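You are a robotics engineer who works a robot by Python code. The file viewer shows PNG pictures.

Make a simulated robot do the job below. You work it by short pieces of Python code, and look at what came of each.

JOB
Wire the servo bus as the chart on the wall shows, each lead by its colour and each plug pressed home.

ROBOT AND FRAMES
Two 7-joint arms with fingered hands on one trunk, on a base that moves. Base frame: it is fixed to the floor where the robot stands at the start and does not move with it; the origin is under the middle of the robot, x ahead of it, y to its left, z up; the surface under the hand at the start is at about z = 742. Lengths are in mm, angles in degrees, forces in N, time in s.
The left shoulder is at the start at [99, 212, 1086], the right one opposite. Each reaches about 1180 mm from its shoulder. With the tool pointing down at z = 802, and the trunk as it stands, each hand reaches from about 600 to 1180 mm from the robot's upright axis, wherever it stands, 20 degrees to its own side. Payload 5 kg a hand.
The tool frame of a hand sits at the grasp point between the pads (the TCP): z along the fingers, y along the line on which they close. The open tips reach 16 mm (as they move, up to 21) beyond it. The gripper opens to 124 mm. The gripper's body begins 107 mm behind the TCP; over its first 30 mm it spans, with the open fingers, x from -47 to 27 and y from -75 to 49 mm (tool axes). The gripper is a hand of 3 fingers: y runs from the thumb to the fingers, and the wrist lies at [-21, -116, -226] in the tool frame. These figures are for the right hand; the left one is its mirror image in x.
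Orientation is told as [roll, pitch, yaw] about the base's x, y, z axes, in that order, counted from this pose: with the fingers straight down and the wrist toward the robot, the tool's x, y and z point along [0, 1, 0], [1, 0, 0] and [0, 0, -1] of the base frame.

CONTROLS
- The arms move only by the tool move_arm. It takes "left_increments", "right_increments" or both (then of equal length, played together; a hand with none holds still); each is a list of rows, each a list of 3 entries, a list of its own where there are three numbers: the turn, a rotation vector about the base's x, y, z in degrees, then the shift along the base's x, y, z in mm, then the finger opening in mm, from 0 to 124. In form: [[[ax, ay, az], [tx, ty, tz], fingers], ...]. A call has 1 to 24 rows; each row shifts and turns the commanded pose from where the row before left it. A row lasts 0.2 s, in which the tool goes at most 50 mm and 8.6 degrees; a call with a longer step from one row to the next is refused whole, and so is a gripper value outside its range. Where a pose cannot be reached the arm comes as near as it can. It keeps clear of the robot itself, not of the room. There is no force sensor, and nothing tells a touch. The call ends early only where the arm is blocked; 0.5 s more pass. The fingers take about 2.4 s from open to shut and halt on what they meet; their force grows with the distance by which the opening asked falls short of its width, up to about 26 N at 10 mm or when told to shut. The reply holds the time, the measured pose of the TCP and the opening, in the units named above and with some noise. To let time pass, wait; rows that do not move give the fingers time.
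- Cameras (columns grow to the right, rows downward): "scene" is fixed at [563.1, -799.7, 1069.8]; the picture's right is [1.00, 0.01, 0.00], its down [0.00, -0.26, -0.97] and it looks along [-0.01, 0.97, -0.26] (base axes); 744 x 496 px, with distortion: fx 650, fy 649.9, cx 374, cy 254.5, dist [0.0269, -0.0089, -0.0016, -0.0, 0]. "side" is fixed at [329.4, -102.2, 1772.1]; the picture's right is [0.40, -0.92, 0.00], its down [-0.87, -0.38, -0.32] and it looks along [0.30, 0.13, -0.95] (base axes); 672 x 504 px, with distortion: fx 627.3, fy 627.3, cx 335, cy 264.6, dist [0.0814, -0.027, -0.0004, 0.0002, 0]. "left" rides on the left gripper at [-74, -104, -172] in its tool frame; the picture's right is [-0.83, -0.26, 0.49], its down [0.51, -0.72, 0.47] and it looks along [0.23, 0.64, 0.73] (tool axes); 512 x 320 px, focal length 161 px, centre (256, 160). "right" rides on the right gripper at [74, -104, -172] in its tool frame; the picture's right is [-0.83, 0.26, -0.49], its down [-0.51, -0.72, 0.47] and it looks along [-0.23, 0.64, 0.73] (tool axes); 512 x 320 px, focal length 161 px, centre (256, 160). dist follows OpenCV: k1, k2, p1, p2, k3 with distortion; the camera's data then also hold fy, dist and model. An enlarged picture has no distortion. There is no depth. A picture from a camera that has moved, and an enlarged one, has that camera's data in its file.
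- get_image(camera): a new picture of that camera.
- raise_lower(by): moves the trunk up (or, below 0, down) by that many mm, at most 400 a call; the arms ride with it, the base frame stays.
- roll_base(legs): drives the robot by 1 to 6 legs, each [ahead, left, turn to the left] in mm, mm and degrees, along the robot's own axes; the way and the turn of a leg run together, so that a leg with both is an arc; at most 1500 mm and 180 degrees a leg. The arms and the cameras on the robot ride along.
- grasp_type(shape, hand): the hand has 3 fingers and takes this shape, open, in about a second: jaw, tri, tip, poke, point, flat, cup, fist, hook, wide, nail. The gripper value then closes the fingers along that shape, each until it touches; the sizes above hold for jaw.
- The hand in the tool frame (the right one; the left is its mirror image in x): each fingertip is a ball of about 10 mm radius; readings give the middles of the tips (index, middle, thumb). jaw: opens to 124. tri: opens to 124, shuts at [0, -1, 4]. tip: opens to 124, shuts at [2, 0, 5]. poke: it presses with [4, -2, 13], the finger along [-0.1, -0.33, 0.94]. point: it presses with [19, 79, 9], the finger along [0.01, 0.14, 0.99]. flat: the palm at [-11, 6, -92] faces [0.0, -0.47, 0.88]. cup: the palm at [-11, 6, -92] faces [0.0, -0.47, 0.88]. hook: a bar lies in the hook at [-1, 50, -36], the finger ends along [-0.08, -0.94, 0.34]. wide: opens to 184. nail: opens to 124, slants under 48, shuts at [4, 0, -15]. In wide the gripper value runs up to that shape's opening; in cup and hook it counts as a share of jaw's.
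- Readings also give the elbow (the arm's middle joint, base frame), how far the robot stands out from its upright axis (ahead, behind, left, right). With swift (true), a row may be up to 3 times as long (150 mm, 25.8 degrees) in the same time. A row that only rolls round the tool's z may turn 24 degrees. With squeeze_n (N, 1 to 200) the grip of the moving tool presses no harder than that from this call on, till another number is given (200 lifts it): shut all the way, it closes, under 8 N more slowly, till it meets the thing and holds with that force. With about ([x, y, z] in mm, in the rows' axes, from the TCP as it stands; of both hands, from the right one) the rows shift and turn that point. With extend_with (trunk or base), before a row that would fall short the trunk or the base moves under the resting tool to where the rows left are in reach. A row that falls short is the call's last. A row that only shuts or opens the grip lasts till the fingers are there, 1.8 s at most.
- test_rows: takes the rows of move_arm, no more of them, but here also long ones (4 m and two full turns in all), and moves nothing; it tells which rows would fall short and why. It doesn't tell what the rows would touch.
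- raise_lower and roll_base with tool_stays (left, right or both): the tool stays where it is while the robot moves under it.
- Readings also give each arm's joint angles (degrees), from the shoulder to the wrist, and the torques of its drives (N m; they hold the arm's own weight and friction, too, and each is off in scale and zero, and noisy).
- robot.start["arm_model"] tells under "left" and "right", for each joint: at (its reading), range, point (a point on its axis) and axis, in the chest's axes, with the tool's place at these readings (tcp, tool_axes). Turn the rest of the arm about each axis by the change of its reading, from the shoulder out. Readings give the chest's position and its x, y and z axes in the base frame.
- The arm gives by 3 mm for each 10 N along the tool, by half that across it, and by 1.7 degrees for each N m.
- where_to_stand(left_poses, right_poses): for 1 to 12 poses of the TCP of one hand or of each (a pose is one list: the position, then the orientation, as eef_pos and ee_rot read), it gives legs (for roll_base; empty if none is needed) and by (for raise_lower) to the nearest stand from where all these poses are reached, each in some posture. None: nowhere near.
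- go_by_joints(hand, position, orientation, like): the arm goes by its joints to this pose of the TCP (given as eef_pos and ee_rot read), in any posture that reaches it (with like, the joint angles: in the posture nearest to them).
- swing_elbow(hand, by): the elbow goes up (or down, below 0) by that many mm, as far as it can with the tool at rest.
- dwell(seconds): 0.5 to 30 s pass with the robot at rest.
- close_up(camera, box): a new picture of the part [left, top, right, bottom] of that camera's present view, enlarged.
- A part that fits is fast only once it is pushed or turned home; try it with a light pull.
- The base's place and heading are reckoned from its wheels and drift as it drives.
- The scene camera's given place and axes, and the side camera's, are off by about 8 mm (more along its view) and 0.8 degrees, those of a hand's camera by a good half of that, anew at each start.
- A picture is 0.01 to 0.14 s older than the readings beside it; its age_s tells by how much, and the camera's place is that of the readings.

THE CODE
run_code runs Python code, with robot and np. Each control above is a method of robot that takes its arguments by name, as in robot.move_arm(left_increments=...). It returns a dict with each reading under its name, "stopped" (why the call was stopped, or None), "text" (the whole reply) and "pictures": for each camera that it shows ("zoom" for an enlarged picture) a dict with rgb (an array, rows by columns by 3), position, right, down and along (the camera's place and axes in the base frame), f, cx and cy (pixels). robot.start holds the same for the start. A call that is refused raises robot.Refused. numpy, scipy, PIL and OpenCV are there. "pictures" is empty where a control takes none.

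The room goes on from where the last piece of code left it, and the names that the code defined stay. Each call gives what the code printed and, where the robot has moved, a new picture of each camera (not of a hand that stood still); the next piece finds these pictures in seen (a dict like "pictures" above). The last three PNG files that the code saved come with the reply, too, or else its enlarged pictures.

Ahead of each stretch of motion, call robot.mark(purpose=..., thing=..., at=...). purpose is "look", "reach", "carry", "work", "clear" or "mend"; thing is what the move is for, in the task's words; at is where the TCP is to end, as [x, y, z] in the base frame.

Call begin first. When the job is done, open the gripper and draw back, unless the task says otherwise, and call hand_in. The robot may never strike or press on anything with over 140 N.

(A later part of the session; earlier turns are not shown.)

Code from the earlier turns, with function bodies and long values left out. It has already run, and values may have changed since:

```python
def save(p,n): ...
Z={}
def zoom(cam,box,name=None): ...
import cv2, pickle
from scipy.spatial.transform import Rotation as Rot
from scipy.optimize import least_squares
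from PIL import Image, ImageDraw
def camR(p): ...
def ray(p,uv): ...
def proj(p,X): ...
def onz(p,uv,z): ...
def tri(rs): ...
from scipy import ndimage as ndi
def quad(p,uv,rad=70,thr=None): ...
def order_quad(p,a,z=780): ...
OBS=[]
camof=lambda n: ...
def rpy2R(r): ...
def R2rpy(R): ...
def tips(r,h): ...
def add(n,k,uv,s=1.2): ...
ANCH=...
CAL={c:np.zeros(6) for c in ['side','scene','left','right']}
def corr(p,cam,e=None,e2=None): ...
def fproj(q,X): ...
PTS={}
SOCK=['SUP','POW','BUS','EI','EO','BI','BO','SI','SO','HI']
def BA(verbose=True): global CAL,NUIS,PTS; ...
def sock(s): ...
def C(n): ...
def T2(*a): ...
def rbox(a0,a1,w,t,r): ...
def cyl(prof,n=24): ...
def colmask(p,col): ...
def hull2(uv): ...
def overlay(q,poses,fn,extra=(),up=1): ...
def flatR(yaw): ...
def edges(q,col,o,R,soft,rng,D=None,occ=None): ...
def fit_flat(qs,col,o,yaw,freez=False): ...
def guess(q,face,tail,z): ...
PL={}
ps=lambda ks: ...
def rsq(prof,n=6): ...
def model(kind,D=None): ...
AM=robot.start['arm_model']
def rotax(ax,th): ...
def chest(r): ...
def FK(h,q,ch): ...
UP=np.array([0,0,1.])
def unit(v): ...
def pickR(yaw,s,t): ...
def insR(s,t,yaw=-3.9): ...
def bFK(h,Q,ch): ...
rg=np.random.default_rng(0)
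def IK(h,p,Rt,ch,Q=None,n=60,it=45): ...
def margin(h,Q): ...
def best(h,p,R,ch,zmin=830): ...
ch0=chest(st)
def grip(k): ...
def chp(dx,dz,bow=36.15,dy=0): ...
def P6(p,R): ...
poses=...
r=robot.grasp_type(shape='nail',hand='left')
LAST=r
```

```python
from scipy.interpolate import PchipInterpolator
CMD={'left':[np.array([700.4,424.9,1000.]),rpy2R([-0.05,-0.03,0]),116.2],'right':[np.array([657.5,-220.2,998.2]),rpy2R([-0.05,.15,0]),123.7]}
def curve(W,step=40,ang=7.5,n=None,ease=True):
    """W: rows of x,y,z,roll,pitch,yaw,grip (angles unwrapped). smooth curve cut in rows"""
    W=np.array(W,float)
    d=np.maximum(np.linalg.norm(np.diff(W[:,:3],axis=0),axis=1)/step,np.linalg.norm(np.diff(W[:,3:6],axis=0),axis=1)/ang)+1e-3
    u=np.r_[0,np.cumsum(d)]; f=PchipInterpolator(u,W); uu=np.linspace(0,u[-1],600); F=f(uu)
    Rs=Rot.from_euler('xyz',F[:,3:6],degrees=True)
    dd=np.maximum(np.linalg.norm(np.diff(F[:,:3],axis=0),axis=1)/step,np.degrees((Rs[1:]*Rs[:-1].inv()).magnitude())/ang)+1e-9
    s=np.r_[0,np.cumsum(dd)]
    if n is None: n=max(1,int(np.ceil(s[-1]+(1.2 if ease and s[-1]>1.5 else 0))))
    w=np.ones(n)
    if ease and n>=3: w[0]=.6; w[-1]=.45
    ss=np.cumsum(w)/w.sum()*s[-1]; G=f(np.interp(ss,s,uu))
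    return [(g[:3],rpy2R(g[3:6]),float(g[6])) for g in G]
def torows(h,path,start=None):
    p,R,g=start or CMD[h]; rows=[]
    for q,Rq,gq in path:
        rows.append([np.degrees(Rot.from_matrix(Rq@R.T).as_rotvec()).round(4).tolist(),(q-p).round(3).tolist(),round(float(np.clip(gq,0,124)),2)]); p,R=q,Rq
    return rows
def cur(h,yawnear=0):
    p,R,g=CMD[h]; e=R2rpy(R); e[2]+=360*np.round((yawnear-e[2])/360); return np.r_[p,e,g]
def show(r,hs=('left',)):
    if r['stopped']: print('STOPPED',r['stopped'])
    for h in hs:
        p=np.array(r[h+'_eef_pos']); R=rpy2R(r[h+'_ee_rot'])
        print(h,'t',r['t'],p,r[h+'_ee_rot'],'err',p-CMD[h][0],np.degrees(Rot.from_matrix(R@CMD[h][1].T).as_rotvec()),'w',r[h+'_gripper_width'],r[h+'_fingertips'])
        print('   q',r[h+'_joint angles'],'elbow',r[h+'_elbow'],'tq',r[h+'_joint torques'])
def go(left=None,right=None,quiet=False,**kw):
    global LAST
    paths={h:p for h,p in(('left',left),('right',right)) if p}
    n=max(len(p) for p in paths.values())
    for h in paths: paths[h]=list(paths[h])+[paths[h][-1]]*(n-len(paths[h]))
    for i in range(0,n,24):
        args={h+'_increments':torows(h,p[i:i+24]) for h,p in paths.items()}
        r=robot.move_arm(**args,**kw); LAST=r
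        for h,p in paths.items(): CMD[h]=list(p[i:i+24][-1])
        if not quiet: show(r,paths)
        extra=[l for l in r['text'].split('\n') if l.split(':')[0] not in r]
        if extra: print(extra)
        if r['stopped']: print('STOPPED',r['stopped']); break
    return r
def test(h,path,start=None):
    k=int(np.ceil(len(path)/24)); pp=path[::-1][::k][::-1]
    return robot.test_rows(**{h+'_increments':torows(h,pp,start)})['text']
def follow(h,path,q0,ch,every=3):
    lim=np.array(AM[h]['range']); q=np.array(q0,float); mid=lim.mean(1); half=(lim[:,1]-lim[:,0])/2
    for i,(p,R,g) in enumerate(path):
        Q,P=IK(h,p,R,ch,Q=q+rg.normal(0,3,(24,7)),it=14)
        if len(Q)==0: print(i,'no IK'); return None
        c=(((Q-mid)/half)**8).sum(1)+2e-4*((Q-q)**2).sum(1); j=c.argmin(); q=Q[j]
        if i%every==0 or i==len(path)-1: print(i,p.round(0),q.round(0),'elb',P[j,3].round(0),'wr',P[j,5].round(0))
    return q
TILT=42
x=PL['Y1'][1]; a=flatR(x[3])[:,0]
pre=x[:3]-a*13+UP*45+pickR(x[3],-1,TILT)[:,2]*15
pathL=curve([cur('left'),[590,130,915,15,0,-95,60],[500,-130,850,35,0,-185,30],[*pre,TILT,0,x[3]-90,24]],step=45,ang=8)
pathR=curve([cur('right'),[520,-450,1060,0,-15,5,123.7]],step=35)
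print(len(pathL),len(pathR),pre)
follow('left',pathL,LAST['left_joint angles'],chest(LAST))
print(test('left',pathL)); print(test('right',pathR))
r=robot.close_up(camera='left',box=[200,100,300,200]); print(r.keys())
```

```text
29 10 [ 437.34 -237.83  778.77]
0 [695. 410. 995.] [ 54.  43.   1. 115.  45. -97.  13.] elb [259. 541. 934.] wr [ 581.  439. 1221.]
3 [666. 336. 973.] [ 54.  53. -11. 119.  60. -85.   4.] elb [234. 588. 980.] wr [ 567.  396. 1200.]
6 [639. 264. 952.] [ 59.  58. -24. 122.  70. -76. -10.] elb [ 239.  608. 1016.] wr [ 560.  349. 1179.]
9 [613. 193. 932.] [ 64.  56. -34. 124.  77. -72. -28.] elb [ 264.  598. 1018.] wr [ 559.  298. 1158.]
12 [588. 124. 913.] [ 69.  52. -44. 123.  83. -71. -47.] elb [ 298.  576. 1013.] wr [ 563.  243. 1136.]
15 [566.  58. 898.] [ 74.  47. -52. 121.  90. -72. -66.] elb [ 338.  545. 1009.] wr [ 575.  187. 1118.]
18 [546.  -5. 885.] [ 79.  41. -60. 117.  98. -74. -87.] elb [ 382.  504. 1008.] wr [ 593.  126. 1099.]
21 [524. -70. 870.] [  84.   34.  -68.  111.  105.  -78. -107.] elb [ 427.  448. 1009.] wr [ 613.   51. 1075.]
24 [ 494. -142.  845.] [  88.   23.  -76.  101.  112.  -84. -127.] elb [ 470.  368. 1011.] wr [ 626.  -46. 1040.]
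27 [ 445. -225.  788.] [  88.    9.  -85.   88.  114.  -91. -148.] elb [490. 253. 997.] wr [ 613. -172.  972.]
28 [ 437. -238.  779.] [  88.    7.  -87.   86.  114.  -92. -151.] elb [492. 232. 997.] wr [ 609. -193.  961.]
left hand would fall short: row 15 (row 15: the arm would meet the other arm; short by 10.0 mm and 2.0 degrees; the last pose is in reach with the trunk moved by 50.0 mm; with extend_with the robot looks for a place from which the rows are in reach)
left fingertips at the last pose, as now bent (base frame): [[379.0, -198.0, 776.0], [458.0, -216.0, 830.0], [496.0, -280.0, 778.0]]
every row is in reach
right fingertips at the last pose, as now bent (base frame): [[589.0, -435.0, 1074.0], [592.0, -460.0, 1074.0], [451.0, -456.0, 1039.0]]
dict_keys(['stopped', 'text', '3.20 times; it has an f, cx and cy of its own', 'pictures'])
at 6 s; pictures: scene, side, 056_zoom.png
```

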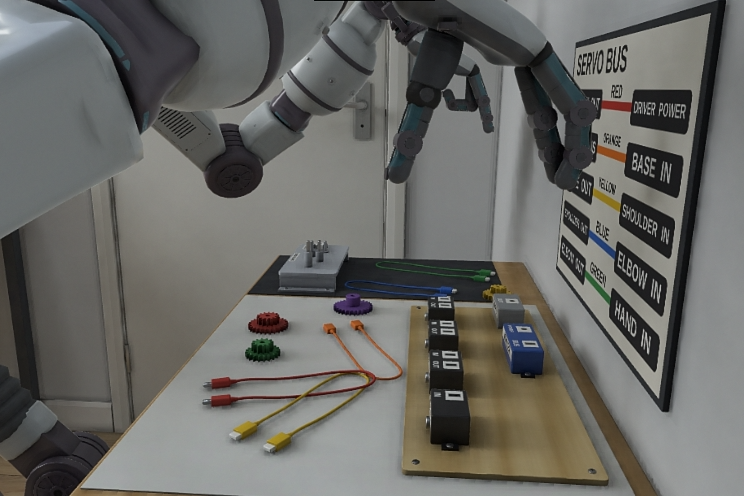

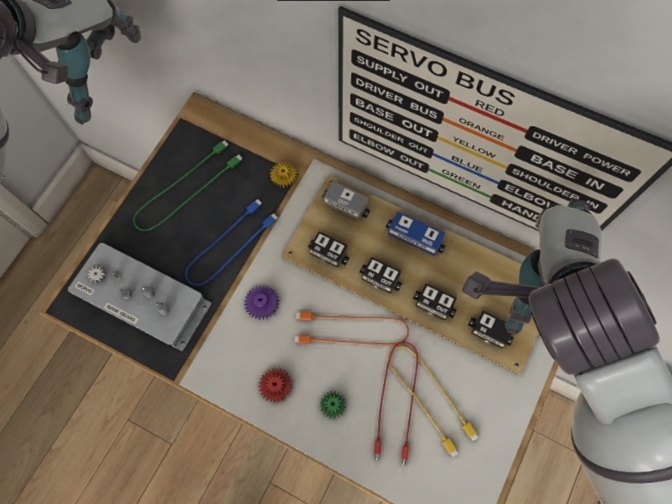

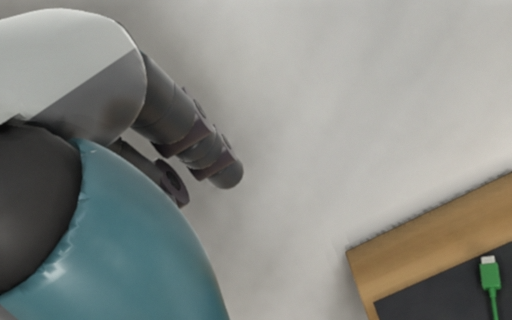

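```python
def test2(L,R_):
    n=max(len(L),len(R_)); L=L+[L[-1]]*(n-len(L)); R_=R_+[R_[-1]]*(n-len(R_)); k=int(np.ceil(n/24))
    return robot.test_rows(left_increments=torows('left',L[::-1][::k][::-1]),right_increments=torows('right',R_[::-1][::k][::-1]))['text']
t=test2(pathL,pathR); print(t)
if 'fall short' not in t:
    robot.mark(purpose='reach',thing='yellow lead plug',at=pre.round(0).tolist())
    go(left=pathL[:15],right=pathR)
```

```text
every row is in reach
left fingertips at the last pose, as now bent (base frame): [[379.0, -198.0, 776.0], [458.0, -216.0, 830.0], [496.0, -280.0, 778.0]]
right fingertips at the last pose, as now bent (base frame): [[589.0, -435.0, 1075.0], [592.0, -460.0, 1074.0], [451.0, -456.0, 1040.0]]
left t 12.1 [572.9  78.1 903.4] [18.7, 0.1, -112.8] err [ 0.04 -1.24  0.55] [-0.   -0.27 -0.31] w 56.5 [[-1.3, 34.6, -7.7], [13.1, -3.7, -58.6], [-0.9, -36.6, -9.7]]
   q [55.2, 31.4, -24.0, 122.2, 76.8, -94.6, -63.4] elbow [292.9, 449.1, 878.2] tq [26.42, 6.58, 12.84, 5.02, 0.82, 0.52, -0.48]
right t 12.1 [ 520.7 -450.3 1059.5] [0.1, -15.1, 5.0] err [ 0.7 -0.3 -0.5] [ 0.1  -0.09  0.03] w 123.7 [[9.3, 71.2, 4.1], [-16.5, 72.0, 4.5], [-0.2, -72.0, 2.2]]
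   q [8.2, 56.6, 43.3, 138.9, 63.1, -76.6, 19.1] elbow [18.0, -623.6, 993.9] tq [8.69, 25.81, 11.91, 4.17, -0.3, 1.26, 0.09]
at 12 s; pictures: scene, right, left, side
```

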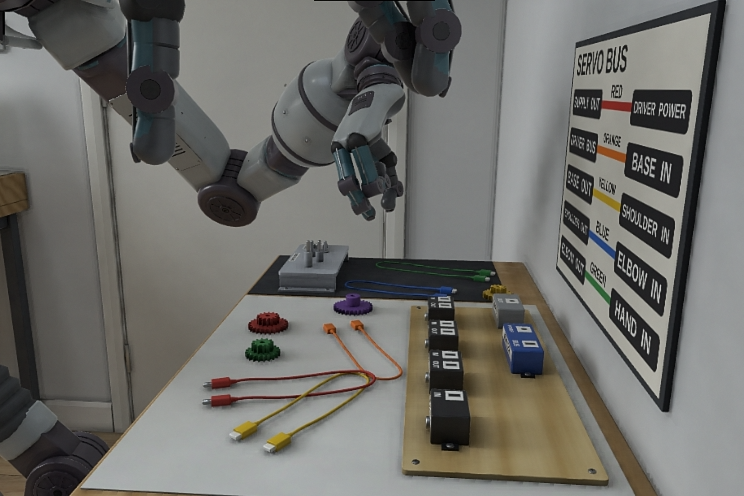

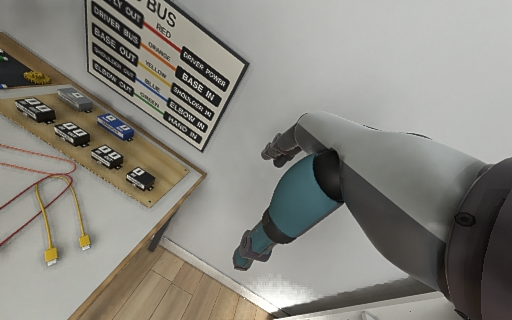

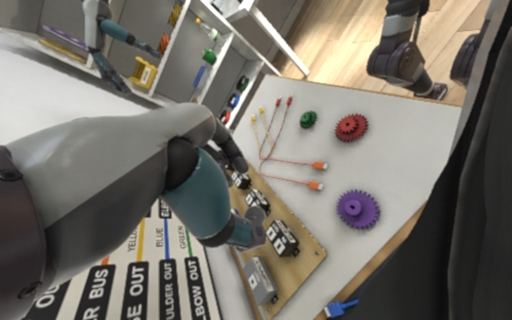

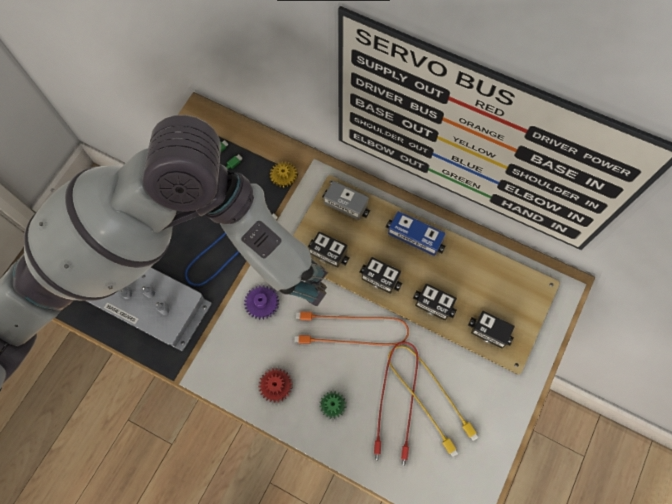

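```python
SIZE={'left':(512,320),'right':(512,320),'side':(672,504),'scene':(744,496)}
def zoomat(cam,X,k=6,base=None,name=None):
    base=base or robot.get_image(camera=cam)['pictures'][cam]
    u,v=proj(corr(base,cam),X); W,H=SIZE[cam]; w,h=W/k,H/k
    u=np.clip(u,w/2,W-w/2); v=np.clip(v,h/2,H-h/2)
    return zoom(cam,np.round([u-w/2,v-h/2,u+w/2,v+h/2]),name)
def avgpose(ps_):
    pos=np.mean([p['position'] for p in ps_],0); R=Rot.from_matrix([camR(p) for p in ps_]).mean().as_matrix()
    return pos,R
STN=[0]
def setstation(ps_,extra=()):
    pos,R=avgpose(list(ps_)+list(extra)); STN[0]+=1
    for p in ps_: p['position']=pos; p['right'],p['down'],p['along']=R; p['stn']=STN[0]
def quadfit(q,s,rng=7):
    """refine the frame's corners from their predicted place"""
    a=fproj(q,np.array([PTS[s+str(i)] for i in range(4)])); H,W=q['rgb'].shape[:2]
    if a.min()<4 or a[:,0].max()>W-5 or a[:,1].max()>H-5: return None
    size=np.linalg.norm(a-np.roll(a,1,0),axis=1)
    b=quad(q,a.mean(0),rad=int(size.max()*1.0+8))
    if b is None: return None
    b=b[[np.linalg.norm((b-b.mean(0))-(x-a.mean(0)),axis=1).argmin() for x in a]]
    if abs((b-b.mean(0))-(a-a.mean(0))).max()>max(2.0,0.035*size.max()): return None
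    return b,(b-a).mean(0)
def survey(cam,socks,k=5):
    base=robot.get_image(camera=cam)['pictures'][cam]; done=set(); got=[];pics=[]
    for s in socks:
        if s in done: continue
        c=(sock(s)-base['position'])@camR(base).T
        if c[2]<20: continue
        u,v=proj(corr(base,cam),sock(s))
        if not(5<u<507 and 5<v<315): continue
        p=zoomat(cam,sock(s),k,base); pics.append(p); q=corr(p,cam)
        for s2 in socks:
            if s2 in done: continue
            try: f=quadfit(q,s2)
            except Exception as e: f=None
            if f is not None: done.add(s2); got.append((p,s2,f))
    extra=[base]+[robot.get_image(camera=cam)['pictures'][cam] for i in range(4)]
    if pics: setstation(pics,extra)
    for p,s,(b,d) in got:
        print(cam,s,d,end='; ')
        for i in range(4): OBS.append((p,cam,s+str(i),b[i],0.5))
    print(); return pics
setstation([Z[n] for n in Z if n[0]=='r']); setstation([Z[n] for n in Z if n[0]=='l'])
pl=survey('left',SOCK); pr=survey('right',SOCK)
print([ (p['position']) for p in [robot.get_image(camera='left')['pictures']['left'] for i in range(4)]])
a1=zoom('left',[240,90,345,200],'l_2a');a2=zoom('left',[230,210,345,320],'l_2b');a3=zoom('scene',[310,130,430,230],'c_h2')
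```

```text
code8:31: RuntimeWarning: invalid value encountered in scalar divide
  pts.append(P+nn*(w@ts/w.sum()))
left SUP [-14.68  -0.83]; left EO [-12.2   -2.32]; left BO [-11.52  -3.54]; left EI [-12.3   -1.91]; left SI [-11.    -4.05]; 
right SUP [-2.57  0.65]; right POW [-2.61  0.71]; right EO [-2.9   0.68]; right BUS [-2.64  0.7 ]; right SI [-3.25  0.53]; right EI [-2.88  0.72]; right BI [-3.01  0.61]; right BO [-3.03  0.55]; right SO [-3.34  0.44]; right HI [-3.42  0.45]; 
[array([ 498.8,  222.6, 1042.3]), array([ 498.8,  222.6, 1042.3]), array([ 498.8,  222.6, 1042.3]), array([ 498.8,  222.6, 1042.3])]
at 12 s; pictures: 088_zoom.png, 089_zoom.png, 090_zoom.png
```

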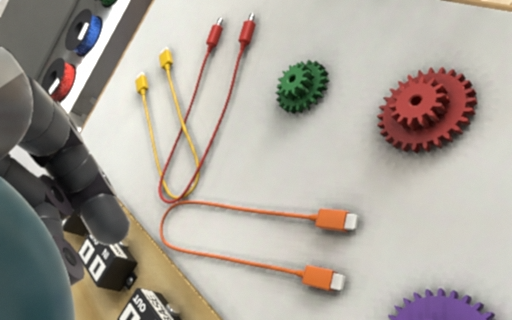

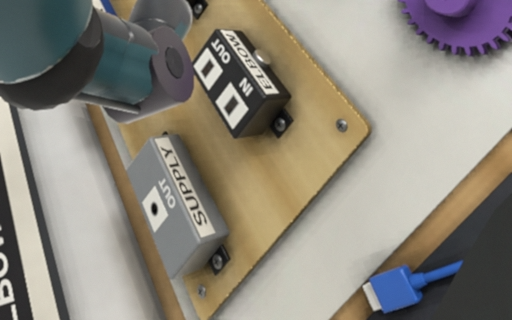

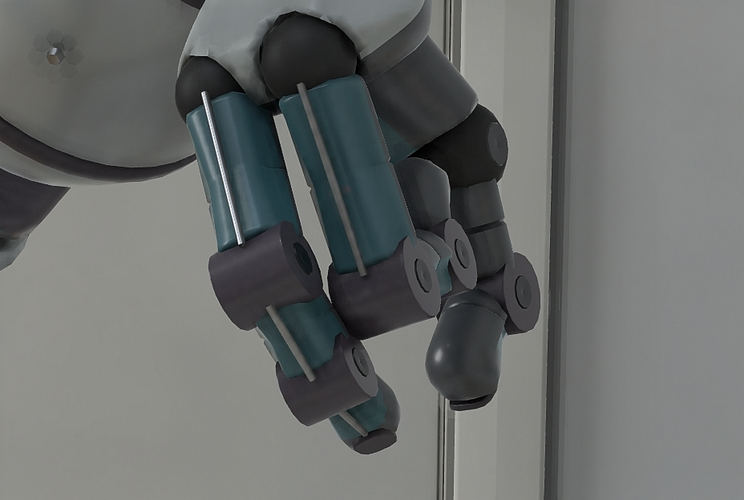

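```python
setstation([Z['l_2a'],Z['l_2b']],[]); sid=pl[0]['stn']
for n in('l_2a','l_2b'): Z[n]['stn']=sid
add('l_2b','scrNL',(342,125.5));add('l_2b','scrFL',(202,291))
zoom('side',[235,360,365,440],'s_g')
from scipy.sparse import lil_matrix
def BA(verbose=True):
    global CAL,PTS,NUIS
    names=sorted({o[2] for o in OBS}); names=[n for n in names if len({id(o[0]) for o in OBS if o[2]==n})>1]
    idx={n:i for i,n in enumerate(names)}; pics={}
    for o in OBS:
        if o[2] in idx: pics.setdefault(id(o[0]),[o[0],o[1],[]])[2].append(o)
    hp=sorted({v[0]['stn'] for v in pics.values() if v[1] in('left','right')}); cams=list(CAL)
    X0=[PTS[n] if n in PTS else tri([ray(corr(o[0],o[1]),o[3]) for o in OBS if o[2]==n])[0] for n in names]
    x0=np.r_[np.concatenate([CAL[c] for c in cams]),np.concatenate([NUIS.get(k,np.zeros(6)) for k in hp]),np.ravel(X0)]
    pre={k:(np.array([idx[o[2]] for o in v[2]]),np.array([o[3] for o in v[2]]),np.array([o[4] for o in v[2]]),camR(v[0])) for k,v in pics.items()}
    sg={'side':[5,5,8,.5,.5,.5],'scene':[5,5,8,.5,.5,.5],'left':[3,3,4,.3,.3,.3],'right':[3,3,4,.3,.3,.3]}
    grp=[[idx[s+str(i)] for s in g for i in range(4) if s+str(i) in idx] for g in (['EI','EO','BI','BO','SI','SO','HI'],['POW','BUS'],['SUP'])]
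    def f(x,parts=False):
        E={c:x[6*i:6*i+6] for i,c in enumerate(cams)}; N={k:x[24+6*i:30+6*i] for i,k in enumerate(hp)}
        X=x[24+6*len(hp):].reshape(-1,3); r=[];rr={};cache={}
        for k,v in pics.items():
            p=v[0]; ii,uv,s,R=pre[k]; key=(v[1],p.get('stn'))
            if key not in cache:
                e=E[v[1]]+N.get(p.get('stn'),0); cache[key]=(p['position']+R.T@e[:3],Rot.from_rotvec(np.radians(e[3:])).as_matrix()@R)
            o,R2=cache[key]; c=(X[ii]-o)@R2.T
            d=c[:,:2]/c[:,2:]*p['f']+[p['cx'],p['cy']]-uv; rr[k]=d; r.append((d/s[:,None]).ravel())
        for p,c,Xa,uv,s in ANCH: r.append((fproj(corr(p,c,E[c]),Xa)[0]-uv)/s)
        for c in cams: r.append(E[c]/sg[c])
        for k in hp: r.append(N[k]/[.45,.45,.45,.08,.08,.08])
        for g in grp: r.append((X[g,2]-X[g,2].mean())/0.1)
        r.append((X[idx['chTL'],:2]-X[idx['chBL'],:2])/0.3); r.append([(X[idx['chTL'],2]-X[idx['chTR'],2])/0.3])
        if parts: return E,N,X,rr
        return np.concatenate(r)
    s=least_squares(f,x0,loss='soft_l1',f_scale=2,x_scale='jac',max_nfev=25)
    E,N,X,rr=f(s.x,True); CAL={c:E[c].copy() for c in cams}; PTS={n:X[i] for n,i in idx.items()}; NUIS=N
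    if verbose:
        print('cost',s.cost,len(s.fun))
        for c in cams: print(c,CAL[c])
        print('rms',np.array([np.sqrt((d**2).mean()) for d in rr.values()]))
        for k in N: print('stn',k,N[k])
        print('anch',[fproj(corr(p,c),Xa)[0]-uv for p,c,Xa,uv,_ in ANCH])
        cov=np.linalg.pinv(s.jac.T@s.jac); i=24+6*len(hp)+3*idx['BI0']; print('sd',np.sqrt(np.diag(cov)[i:i+3]))
        print({s:sock(s) for s in['EI','BO','HI','BUS']})
NUIS={}
def C(n): return corr(Z[n],camof(n),None,NUIS.get(Z[n].get('stn')))
print(tips(LAST,'left'),fproj(C('c_h2'),tips(LAST,'left')))
BA()
print(fproj(C('c_h2'),tips(LAST,'left')))
```

```text
[[556.08  47.63 910.22]
 [568.41  83.89 963.11]
 [583.42 113.36 912.36]] [[363.84 405.75]
 [412.63 189.75]
 [463.14 356.78]]
cost 48.04179773271057 551
side [-3.74 -1.51  2.27  0.19  0.53 -0.17]
scene [ 2.25  0.96 -0.63 -0.48 -0.26  0.55]
left [ 2.22  3.53  6.16 -0.06 -0.41  0.11]
right [ 1.91 -0.26 -0.44  0.17  0.59 -0.15]
rms [0.23 0.2  0.15 0.13 0.15 0.16 0.19 0.13 0.11 0.65 0.2  0.06 0.52 0.26 0.24 0.13 0.27 0.2  0.4  0.09 0.41 0.43 0.21 0.36 0.5  0.23 0.53 0.18 0.17 0.17 0.2
 0.19 0.63]
stn 1 [-0.16  0.1  -0.01  0.05  0.06 -0.01]
stn 2 [-0.01 -0.04 -0.04 -0.06  0.01 -0.03]
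stn 3 [ 0.06  0.11  0.1   0.05 -0.04  0.04]
stn 4 [ 0.21 -0.1   0.   -0.04 -0.03 -0.  ]
anch [array([ 0.55, -1.53]), array([0.9 , 1.62]), array([-0.77,  0.95])]
sd [0.48 0.85 0.65]
{'EI': array([665.41,  83.18, 777.75]), 'BO': array([656.52, -45.13, 777.75]), 'HI': array([ 644.66, -217.67,  777.76]), 'BUS': array([749.64, -81.84, 777.86])}
[[362.96 406.18]
 [411.73 189.79]
 [462.3  357.07]]
at 12 s; pictures: 091_zoom.png
```

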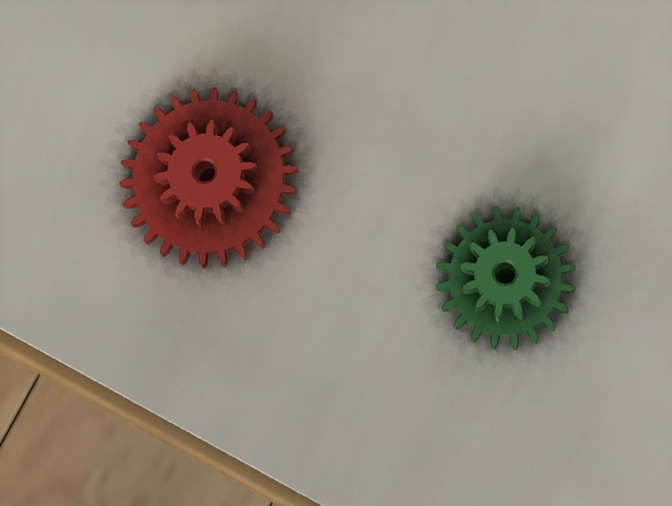

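```python
add('s_g','gr',(204,171));add('l_2a','gr',(415,101));add('s_g','gg',(504,272));add('l_2a','gg',(297,84))
def minnorm(h,path,q0,ch,every=3,out=True):
    q=np.array(q0,float); E=[]
    for i,(p,R,g) in enumerate(path):
        Q,P=IK(h,p,R,ch,Q=q,it=25)
        if len(Q)==0: print(i,'no IK'); return None
        q=Q[0]; E.append(P[0,3])
        if out and(i%every==0 or i==len(path)-1): print(i,p.round(0),q.round(0),'elb',P[0,3].round(0),'wr',P[0,5].round(0))
    return q
minnorm('left',pathL[:15],[54.9, 39.9, 3.6, 113.9, 40.7, -100.7, 12.7],chest(LAST),7)
minnorm('left',pathL[15:],LAST['left_joint angles'],chest(LAST))
print(test('left',pathL[15:]))
```

```text
0 [695. 410. 995.] [  54.   40.    3.  115.   43. -100.   10.] elb [268. 519. 918.] wr [ 581.  439. 1221.]
7 [630. 240. 945.] [ 51.  38.  -7. 123.  63. -94. -24.] elb [257. 500. 894.] wr [ 559.  333. 1172.]
14 [573.  79. 903.] [ 55.  31. -24. 122.  77. -95. -63.] elb [294. 447. 875.] wr [ 570.  206. 1124.]
0 [566.  58. 898.] [ 56.  30. -26. 121.  79. -95. -69.] elb [302. 438. 874.] wr [ 575.  187. 1118.]
3 [546.  -5. 885.] [ 59.  25. -33. 117.  84. -99. -87.] elb [329. 399. 870.] wr [ 593.  126. 1099.]
6 [524. -70. 870.] [  62.   19.  -40.  111.   89. -104. -104.] elb [357. 348. 868.] wr [ 613.   51. 1075.]
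9 [ 494. -142.  845.] [  65.   12.  -47.  101.   92. -110. -122.] elb [381. 282. 870.] wr [ 626.  -46. 1040.]
12 [ 445. -225.  788.] [  67.    2.  -57.   88.   91. -115. -142.] elb [390. 197. 870.] wr [ 613. -172.  972.]
13 [ 437. -238.  779.] [  68.    0.  -60.   86.   92. -115. -146.] elb [394. 184. 875.] wr [ 609. -193.  961.]
every row is in reach
left fingertips at the last pose, as now bent (base frame): [[413.0, -212.0, 784.0], [458.0, -216.0, 831.0], [472.0, -253.0, 785.0]]
at 12 s; pictures: scene, side
```

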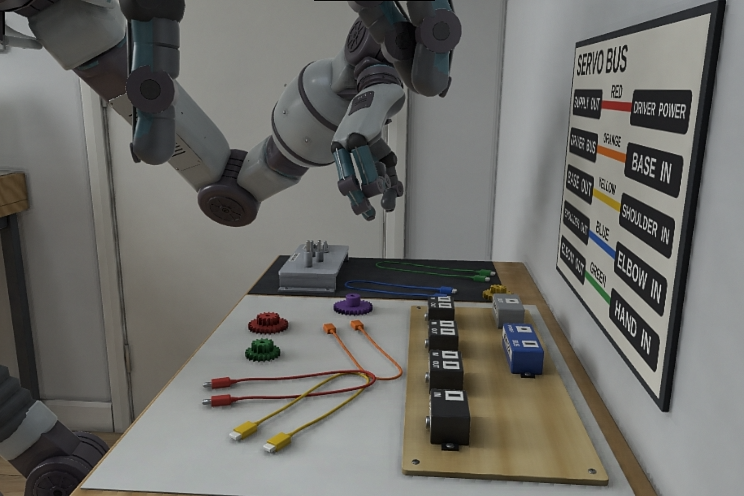

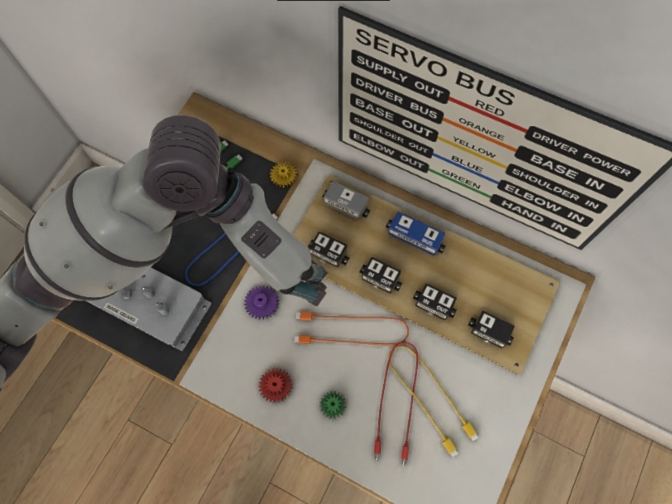

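```python
r=robot.swing_elbow(hand='left',by=130); LAST=r; show(r)
BA(False)
def refit(nm,ns):
    col,x=PL[nm]; x,m,sd,n=fit_flat([C(k) for k in ns],col,x[:3],x[3],True); PL[nm]=(col,x); print(nm,x,round(m,2),round(sd,2),n)
for nm in('Y1','Y2'):
    PL[nm][1][:3]+=[0,-0.5,0.7]; refit(nm,['s_y','c_y'])
minnorm('left',pathL[15:],LAST['left_joint angles'],chest(LAST),4)
t=test('left',pathL[15:]); print(t)
if 'fall short' not in t and r['left_elbow'][2]>950: go(left=pathL[15:])
```

```text
left t 13.7 [574.8  79.  903.5] [18.7, 0.1, -112.6] err [ 1.94 -0.34  0.65] [-0.   -0.27 -0.11] w 52.5 [[-2.1, 36.3, -10.5], [12.9, -4.2, -56.0], [-1.2, -36.6, -12.7]]
   q [70.7, 48.1, -46.9, 122.2, 87.0, -73.1, -60.1] elbow [322.2, 550.9, 999.4] tq [27.06, 8.45, 16.31, 2.68, 0.78, 0.51, -0.58]
Y1 [ 436.02 -240.58  745.78 -124.83] 0.16 0.52 229
Y2 [ 471.46 -261.13  745.63 -124.95] 0.21 0.56 232
0 [566.  58. 898.] [ 71.  46. -48. 121.  89. -75. -66.] elb [333. 536. 990.] wr [ 575.  187. 1118.]
4 [540. -26. 881.] [ 74.  35. -54. 115.  96. -82. -93.] elb [380. 466. 962.] wr [ 600.  103. 1091.]
8 [ 506. -117.  855.] [  76.   23.  -60.  105.  102.  -93. -118.] elb [423. 369. 942.] wr [ 623.  -11. 1053.]
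12 [ 445. -225.  788.] [  77.    7.  -70.   88.  102. -103. -144.] elb [442. 233. 923.] wr [ 613. -172.  972.]
13 [ 437. -238.  779.] [  77.    4.  -71.   86.  102. -105. -147.] elb [441. 215. 922.] wr [ 609. -193.  961.]
every row is in reach
left fingertips at the last pose, as now bent (base frame): [[414.0, -210.0, 786.0], [458.0, -217.0, 830.0], [474.0, -251.0, 787.0]]
left t 16.9 [ 437.4 -237.5  778.4] [42.0, 0.0, 144.9] err [ 0.06  0.33 -0.37] [-0.   -0.   -0.24] w 24.7 [[-4.6, 22.1, -13.1], [12.9, -4.2, -56.0], [-3.1, -23.2, -17.4]]
   q [80.8, 5.7, -76.9, 85.7, 106.3, -100.2, -148.3] elbow [460.4, 226.4, 947.4] tq [36.09, -9.92, 16.34, 5.42, 1.27, -0.71, -0.5]
at 17 s; pictures: scene, left, side
```

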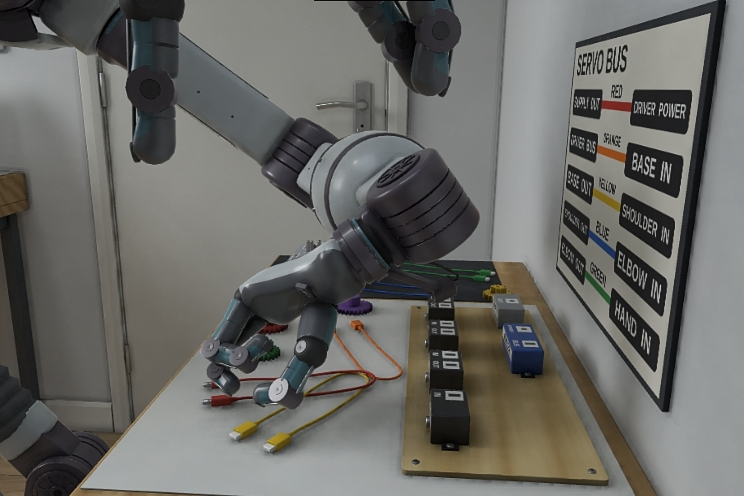

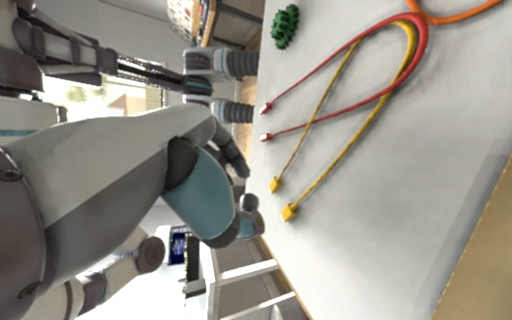

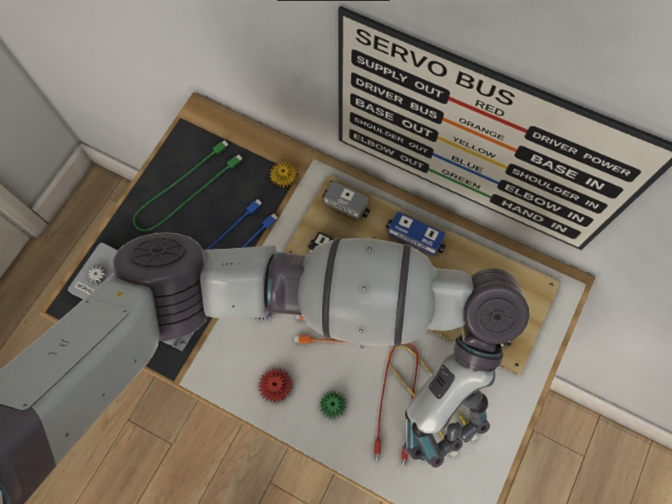

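```python
def circles(q,r,h,im=None,up=1):
    im=q['rgb'].copy() if im is None else im
    for X in tips(r,h):
        d=unit(X-q['position']); e1=unit(np.cross(d,[.1,.2,1])); e2=np.cross(d,e1)
        k=np.linspace(0,2*np.pi,40); uv=(fproj(q,X+10*(np.outer(np.cos(k),e1)+np.outer(np.sin(k),e2)))+.5)*up-.5
        cv2.polylines(im,[np.round(uv*16).astype(np.int32)],True,(255,0,255),1,cv2.LINE_AA,4)
    return im
zoom('scene',[190,335,320,425],'c_h3'); zoom('left',[220,150,325,230],'l_3'); zoom('right',[0,190,110,280],'r_3')
for n,f,up in(('c_h3','a.png',1),('l_3','b.png',2),('r_3','c.png',2)):
    q=C(n); Image.fromarray(circles(q,LAST,'left',overlay(q,ps(['Y1','Y2']),None,up=up),up)).save(f)
```

```text
at 17 s; pictures: a.png, b.png, c.png
```

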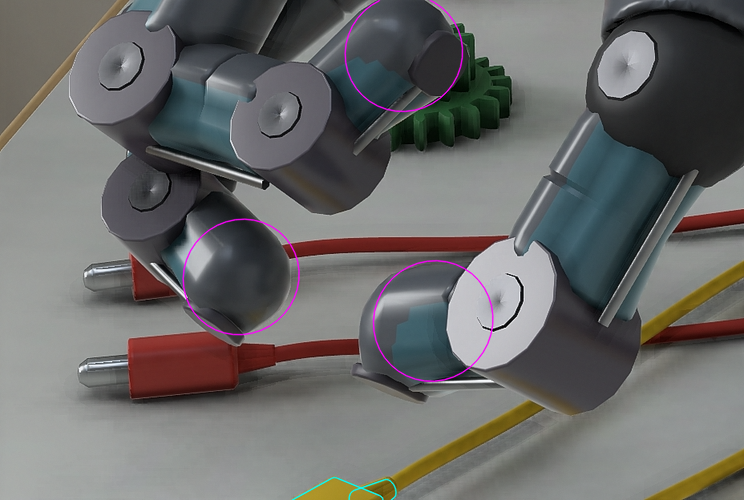

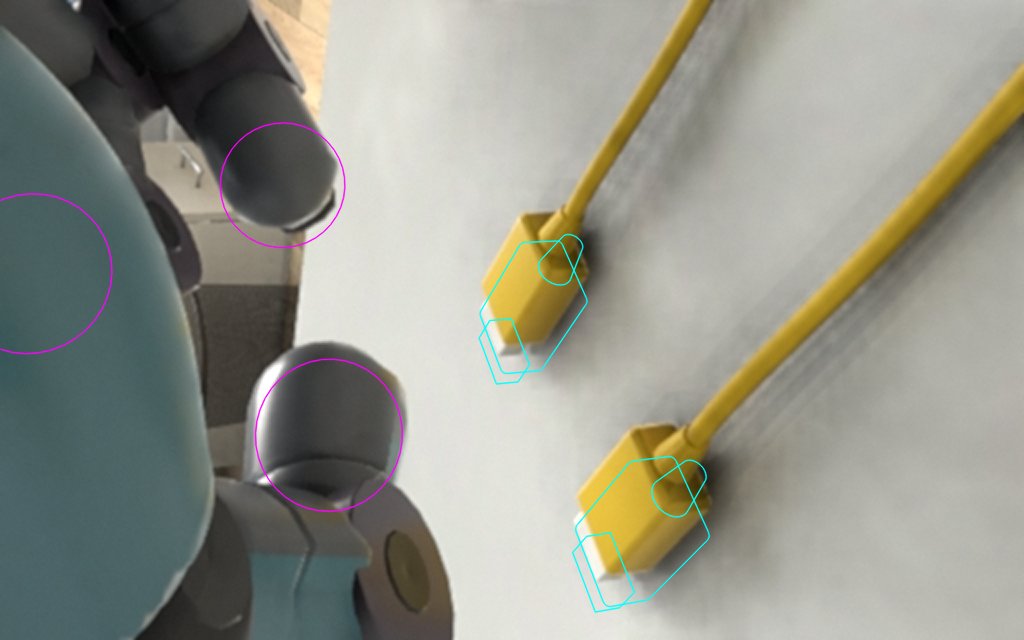

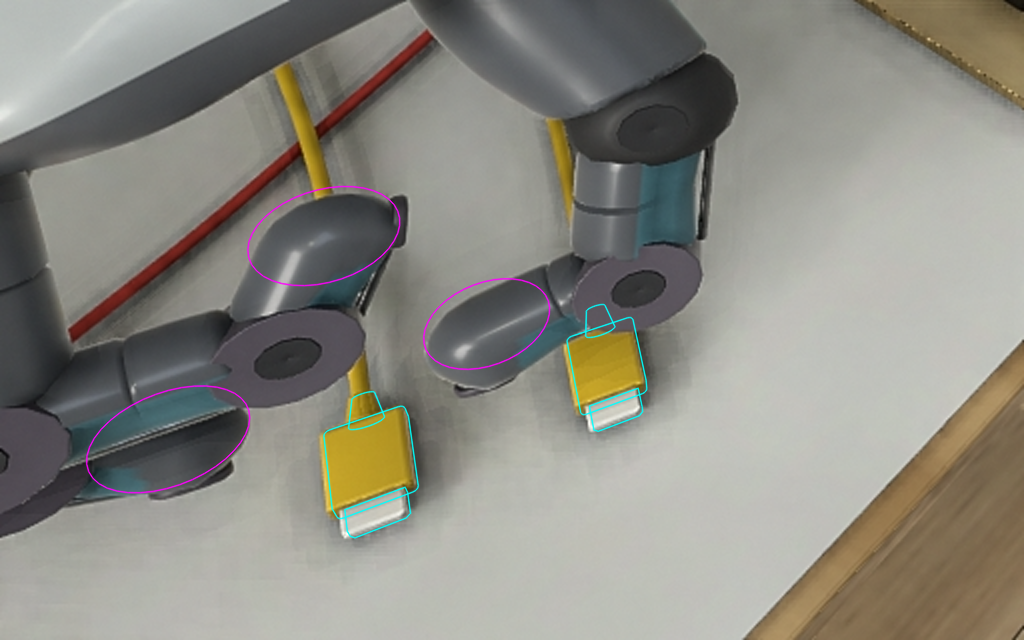

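```python
def fit_shift(q,col,o,R,rngs=(25,14,8,4,3),occ=None):
    """shift a plug across the line of sight until its outline fits; gives the pixel of the body's centre"""
    soft=ndi.gaussian_filter(colmask(q,col).astype(float),.8); M=model(col)[0]
    d=unit(o-q['position']); e1=unit(np.cross(d,[.1,.2,1])); e2=np.cross(d,e1); x=np.zeros(3)
    for rng in rngs:
        e=edges(q,col,o+x[0]*e1+x[1]*e2,R,soft,rng,occ=occ)
        def f(x):
            uv=fproj(q,o+x[0]*e1+x[1]*e2+M@R.T); return np.array([n@(uv[i]+(uv[j]-uv[i])*s-P)-x[2] for i,j,s,n,P in e]+[x[2]*2])
        s=least_squares(f,x,loss='soft_l1'); x=s.x
    return fproj(q,o+x[0]*e1+x[1]*e2-R[:,0]*10.15)[0],x,s.fun.std(),len(e)
Z['r_3']['stn']=pr[0]['stn']; setstation([Z['l_3']])
zoom('left',[255,0,390,150],'l_3b'); Z['l_3b']['stn']=Z['l_3']['stn']
for nm,ns in(('Y1',['s_y','c_y','l_3','r_3']),('Y2',['s_y','c_y','l_3','r_3'])):
    col,x=PL[nm]
    for n in ns:
        uv,xx,sd,k=fit_shift(C(n),col,x[:3],flatR(x[3])); print(nm,n,uv,xx,round(sd,2),k); add(n,nm+'c',uv,0.8)
zoom('left',[250,10,330,60],'l_3c'); Z['l_3c']['stn']=Z['l_3']['stn']
zoom('left',[240,95,300,150],'l_3d'); Z['l_3d']['stn']=Z['l_3']['stn']
for nm,ns in(('R1',['s_r','c_r','l_3d']),('R2',['s_r','c_r','l_3d'])):
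    col,x=PL[nm]
    for n in ns:
        uv,xx,sd,k=fit_shift(C(n),col,x[:3]+[0.4,-0.3,0.85],flatR(x[3])); print(nm,n,uv,xx,round(sd,2),k); add(n,nm+'c',uv,1.5)
BA()
zoom('side',[400,390,500,475],'s_h3')
```

```text
Y1 s_y [207.08 342.97] [-0.17 -0.25  0.37] 0.51 91
Y1 c_y [227.29 182.95] [-0.02  0.01  0.15] 0.36 138
Y1 l_3 [266.81 139.13] [4.65 0.15 1.47] 0.69 30
Y1 r_3 [183.44 230.74] [-0.1  -0.25  0.22] 0.2 25
Y2 s_y [411.28 180.06] [-0.25 -0.27  0.29] 0.37 90
Y2 c_y [555.31 298.06] [-0.02  0.01  0.19] 0.52 142
Y2 l_3 [320.47 248.74] [4.54 0.71 0.95] 0.58 35
Y2 r_3 [302.67 187.34] [-0.17  2.38  0.18] 0.65 20
R1 s_r [184.14 206.22] [ 0.66 -0.29  2.32] 0.6 87
R1 c_r [327.69 153.38] [ 0.99 -0.05  0.47] 0.41 146
R1 l_3d [231.96  79.7 ] [ 3.64 -1.44  0.85] 0.63 8
R2 s_r [471.29 260.37] [0.33 0.08 2.58] 0.59 88
R2 c_r [327.04 362.66] [ 0.19  0.04 -0.16] 0.51 159
R2 l_3d [292.14 249.01] [ 7.84 12.75  0.  ] 0.3 14
cost 139.34586844934773 593
side [-6.27 -2.91  4.04  0.22  0.49 -0.19]
scene [ 2.46  0.65  2.42 -0.48 -0.27  0.54]
left [ 2.92  5.12  5.3  -0.09 -0.25  0.12]
right [-0.16 -1.63 -0.23  0.21  0.59 -0.15]
rms [ 0.22  0.21  0.15  0.13  0.14  0.17  0.19  0.14  0.11  0.59  0.2   0.06  0.55  0.27  0.26  0.07  0.2   0.23  0.37  0.11  0.48  0.56  0.21  0.36  0.51  0.23
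  0.53  0.18  0.17  0.17  0.21  0.22  0.64  0.34  0.61  0.68  0.33  0.21  2.46  1.2   1.06 27.77]
stn 1 [-0.07  0.19 -0.09  0.06  0.06 -0.  ]
stn 2 [-0.14 -0.18  0.24 -0.09  0.1  -0.01]
stn 3 [ 0.39 -0.11  0.01  0.03 -0.19  0.03]
stn 4 [ 0.07 -0.23  0.08 -0.04 -0.03 -0.01]
stn 6 [-0.17  0.42 -0.18  0.04  0.02 -0.01]
anch [array([ 0.26, -1.83]), array([3.32, 1.39]), array([-0.28,  0.51])]
sd [0.4  0.54 0.63]
{'EI': array([665.49,  85.  , 777.69]), 'BO': array([656.59, -43.12, 777.69]), 'HI': array([ 644.72, -215.44,  777.7 ]), 'BUS': array([749.56, -79.83, 777.8 ])}
at 17 s; pictures: 102_zoom.png, 103_zoom.png, 104_zoom.png
```

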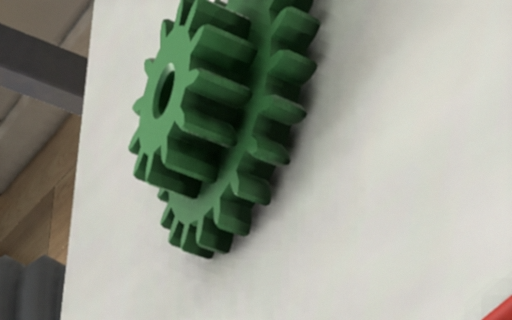

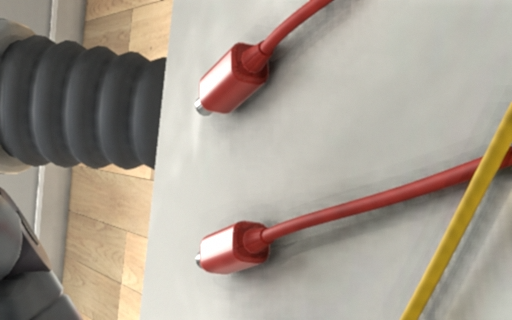

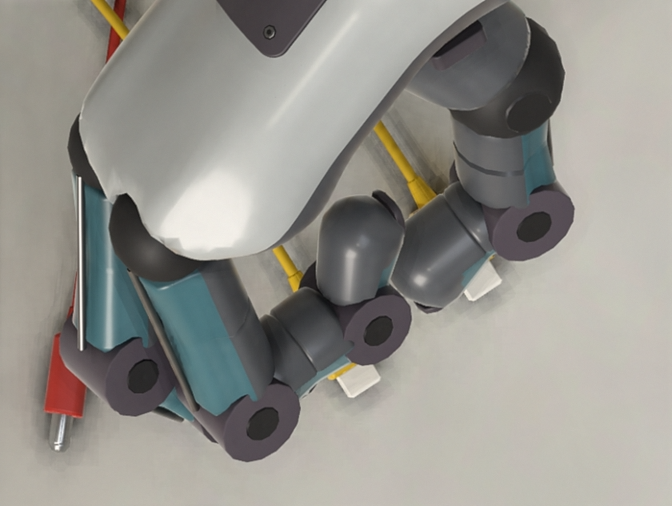

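```python
OBS=[o for o in OBS if not((o[0] is Z['l_3d']) or (o[0] is Z['r_3'] and o[2]=='Y2c') or o[2] in('R1c','R2c'))]
add('l_3c','gg',(165,90),1.5)
ANCH=[(p,c,X,uv,8) for p,c,X,uv,s in ANCH]
BA()
Rt=rpy2R(LAST['left_ee_rot']);pt=np.array(LAST['left_eef_pos'])
def intool(*a):
    X,e=T2(*a); return ((X-pt)@Rt).round(1),np.round(e,1),X.round(1)
print('thumb knuckle',intool('c_h3',(499,301),'s_h3',(532,227),'r_3',(319,144)))
print('mid knuckle2',intool('c_h3',(279,115),'s_h3',(378,330),'r_3',(143.5,178)))
print('mid knuckle1',intool('c_h3',(121,66),'s_h3',(263,424)))
print('thumb ball',intool('c_h3',(419,327),'s_h3',(428,263),'l_3',(163,210)))
print('index ball',intool('c_h3',(237,274),'l_3',(139,87)))
print(tips(LAST,'left'))
zoom('scene',[215,365,295,418],'c_h4')
for n,f,up in(('l_3','b.png',2),('s_h3','c.png',1)):
    q=C(n); Image.fromarray(circles(q,LAST,'left',None if up==1 else cv2.resize(q['rgb'],None,fx=up,fy=up),up)).save(f)
Image.fromarray(Z['c_h4']['rgb']).save('a.png')
```

```text
cost 65.27237044553921 581
side [-6.67 -1.99  5.64  0.19  0.47 -0.18]
scene [ 2.23  0.88  4.   -0.49 -0.27  0.56]
left [ 3.05  4.89  5.88 -0.07 -0.31  0.08]
right [-0.89 -1.26  0.08  0.18  0.59 -0.15]
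rms [0.23 0.21 0.15 0.14 0.14 0.17 0.19 0.14 0.13 0.61 0.21 0.06 0.53 0.21 0.27 0.1  0.13 0.25 0.32 0.11 0.47 0.54 0.2  0.36 0.51 0.23 0.53 0.18 0.17 0.17 0.2
 0.19 0.64 0.55 3.5  0.42 0.29 0.28 0.28 0.67]
stn 1 [ 0.05  0.28 -0.08  0.06  0.06 -0.  ]
stn 2 [-0.1  -0.17  0.19 -0.09  0.08 -0.01]
stn 3 [ 0.28 -0.1  -0.12  0.04 -0.15  0.08]
stn 4 [-0.07 -0.31  0.08 -0.05 -0.03 -0.01]
stn 6 [-0.11  0.38 -0.01  0.04  0.02 -0.06]
anch [array([ 1.14, -3.11]), array([5.6 , 0.32]), array([ 0.44, -0.07])]
sd [0.48 0.58 1.07]
{'EI': array([665.17,  84.89, 777.71]), 'BO': array([656.3 , -43.03, 777.7 ]), 'HI': array([ 644.45, -215.07,  777.71]), 'BUS': array([749.12, -79.68, 777.85])}
thumb knuckle (array([ 11.6, -46.7, -23.4]), array([0.1, 0.3, 0.3]), array([ 479.6, -258.6,  803.5]))
mid knuckle2 (array([ 24.1,   3.7, -38.3]), array([0.3, 0.1, 0.3]), array([ 438.8, -229.1,  823. ]))
mid knuckle1 (array([ 27.3,  39.5, -36.7]), array([0.1, 0.1]), array([ 407.5, -211.3,  824. ]))
thumb ball (array([ -2.4, -22.4, -16.5]), array([0.4, 0.1, 0.4]), array([ 463.1, -239.9,  789. ]))
index ball (array([ -4.3,  21.6, -14.2]), array([0.5, 0.5]), array([ 427. , -214.7,  786.1]))
[[ 426.32 -214.82  785.06]
 [ 456.87 -217.1   828.65]
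 [ 464.4  -239.43  789.26]]
at 17 s; pictures: b.png, c.png, a.png
```

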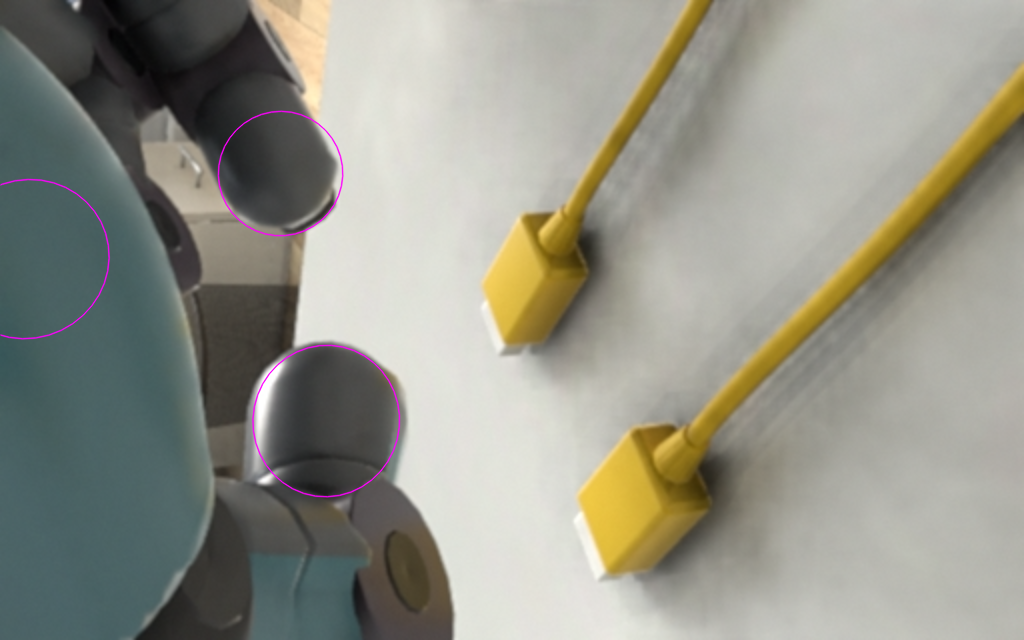

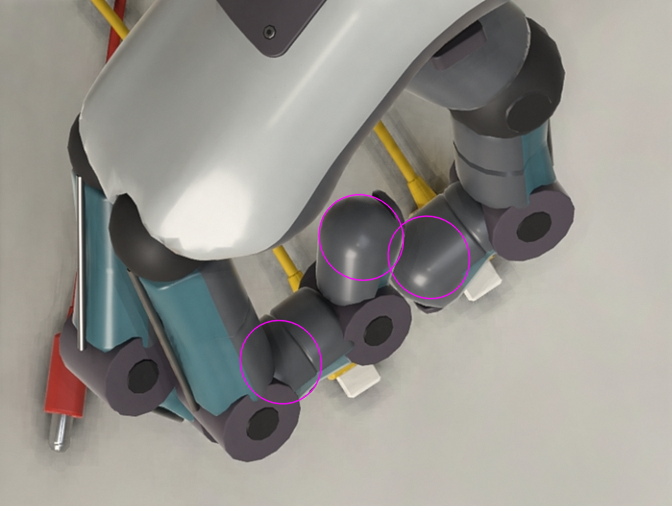

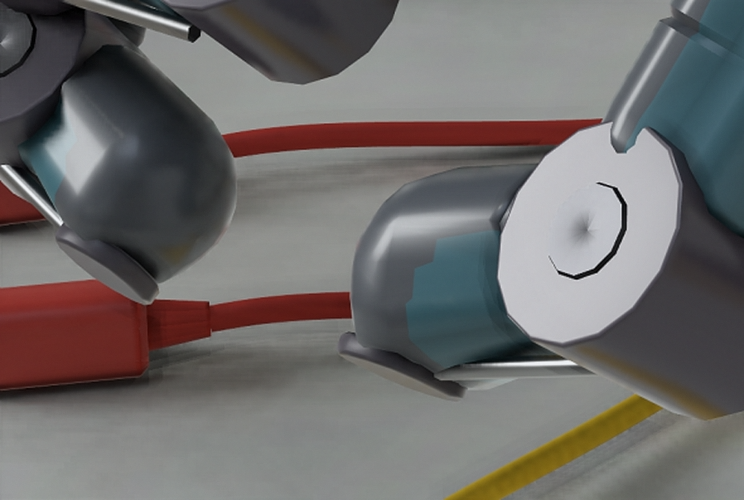

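```python
for nm in('Y1','Y2'): refit(nm,['s_y','c_y'])
r=robot.grasp_type(shape='tip',hand='left'); LAST=r; show(r); CMD['left'][2]=r['left_gripper_width']
TILT=50
x=PL['Y1'][1]; a=flatR(x[3])[:,0]; Rg=pickR(x[3],-1,TILT)
ball=x[:3]-a*13+UP*(11.5-4)
tcp=ball-Rg@np.array([-2,0,5.])
print(tcp)
robot.mark(purpose='reach',thing='yellow lead plug',at=tcp.round(0).tolist())
p=curve([cur('left',145),[*(tcp+UP*16),TILT,0,x[3]+270,23]],n=7)
for i in range(7): p[i]=(p[i][0],p[i][1],max(23,110-15*(i+1)))
print(test('left',p)); r=go(left=p+[p[-1]]*2)
zoom('scene',[195,385,305,458],'c_g1'); zoom('left',[220,150,325,230],'l_4'); zoom('right',[0,205,110,280],'r_4'); Z['r_4']['stn']=pr[0]['stn']
for n,f,up in(('c_g1','a.png',1),('l_4','b.png',2),('r_4','c.png',2)):
    q=C(n); Image.fromarray(circles(q,LAST,'left',overlay(q,ps(['Y1','Y2']),None,up=up),up)).save(f)
```

```text
Y1 [ 436.45 -237.69  745.66 -124.77] 0.37 0.42 229
Y2 [ 471.79 -258.2   745.53 -124.87] 0.41 0.5 234
left t 17.8 [ 437.6 -237.5  778.7] [42.0, 0.3, 145.0] err [ 0.26  0.33 -0.07] [-0.17 -0.25 -0.14] w 115.1 [[-0.7, 68.4, 4.0], [12.9, -4.2, -56.0], [-0.8, -70.0, 2.4]]
   q [80.8, 5.8, -76.8, 85.8, 106.2, -100.1, -148.2] elbow [460.4, 226.4, 947.4] tq [35.83, -10.07, 16.14, 5.33, 1.3, -0.74, -0.53]
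[ 445.32 -224.92  757.91]
every row is in reach
left fingertips at the last pose, as now bent (base frame): [[389.0, -188.0, 771.0], [469.0, -198.0, 821.0], [504.0, -267.0, 773.0]]
left t 20.2 [ 447.5 -225.3  774.1] [49.9, 0.1, 145.0] err [ 2.18 -0.38  0.19] [ 0.02 -0.14 -0.23] w 24.7 [[-1.8, 20.7, 4.9], [12.9, -4.2, -56.0], [0.8, -23.2, 2.6]]
   q [78.1, 7.8, -74.0, 83.8, 109.0, -100.7, -155.7] elbow [447.8, 240.4, 933.2] tq [36.29, -9.77, 15.39, 6.04, 1.42, -0.71, -0.53]
at 20 s; pictures: scene, left, side, a.png, b.png, c.png
```

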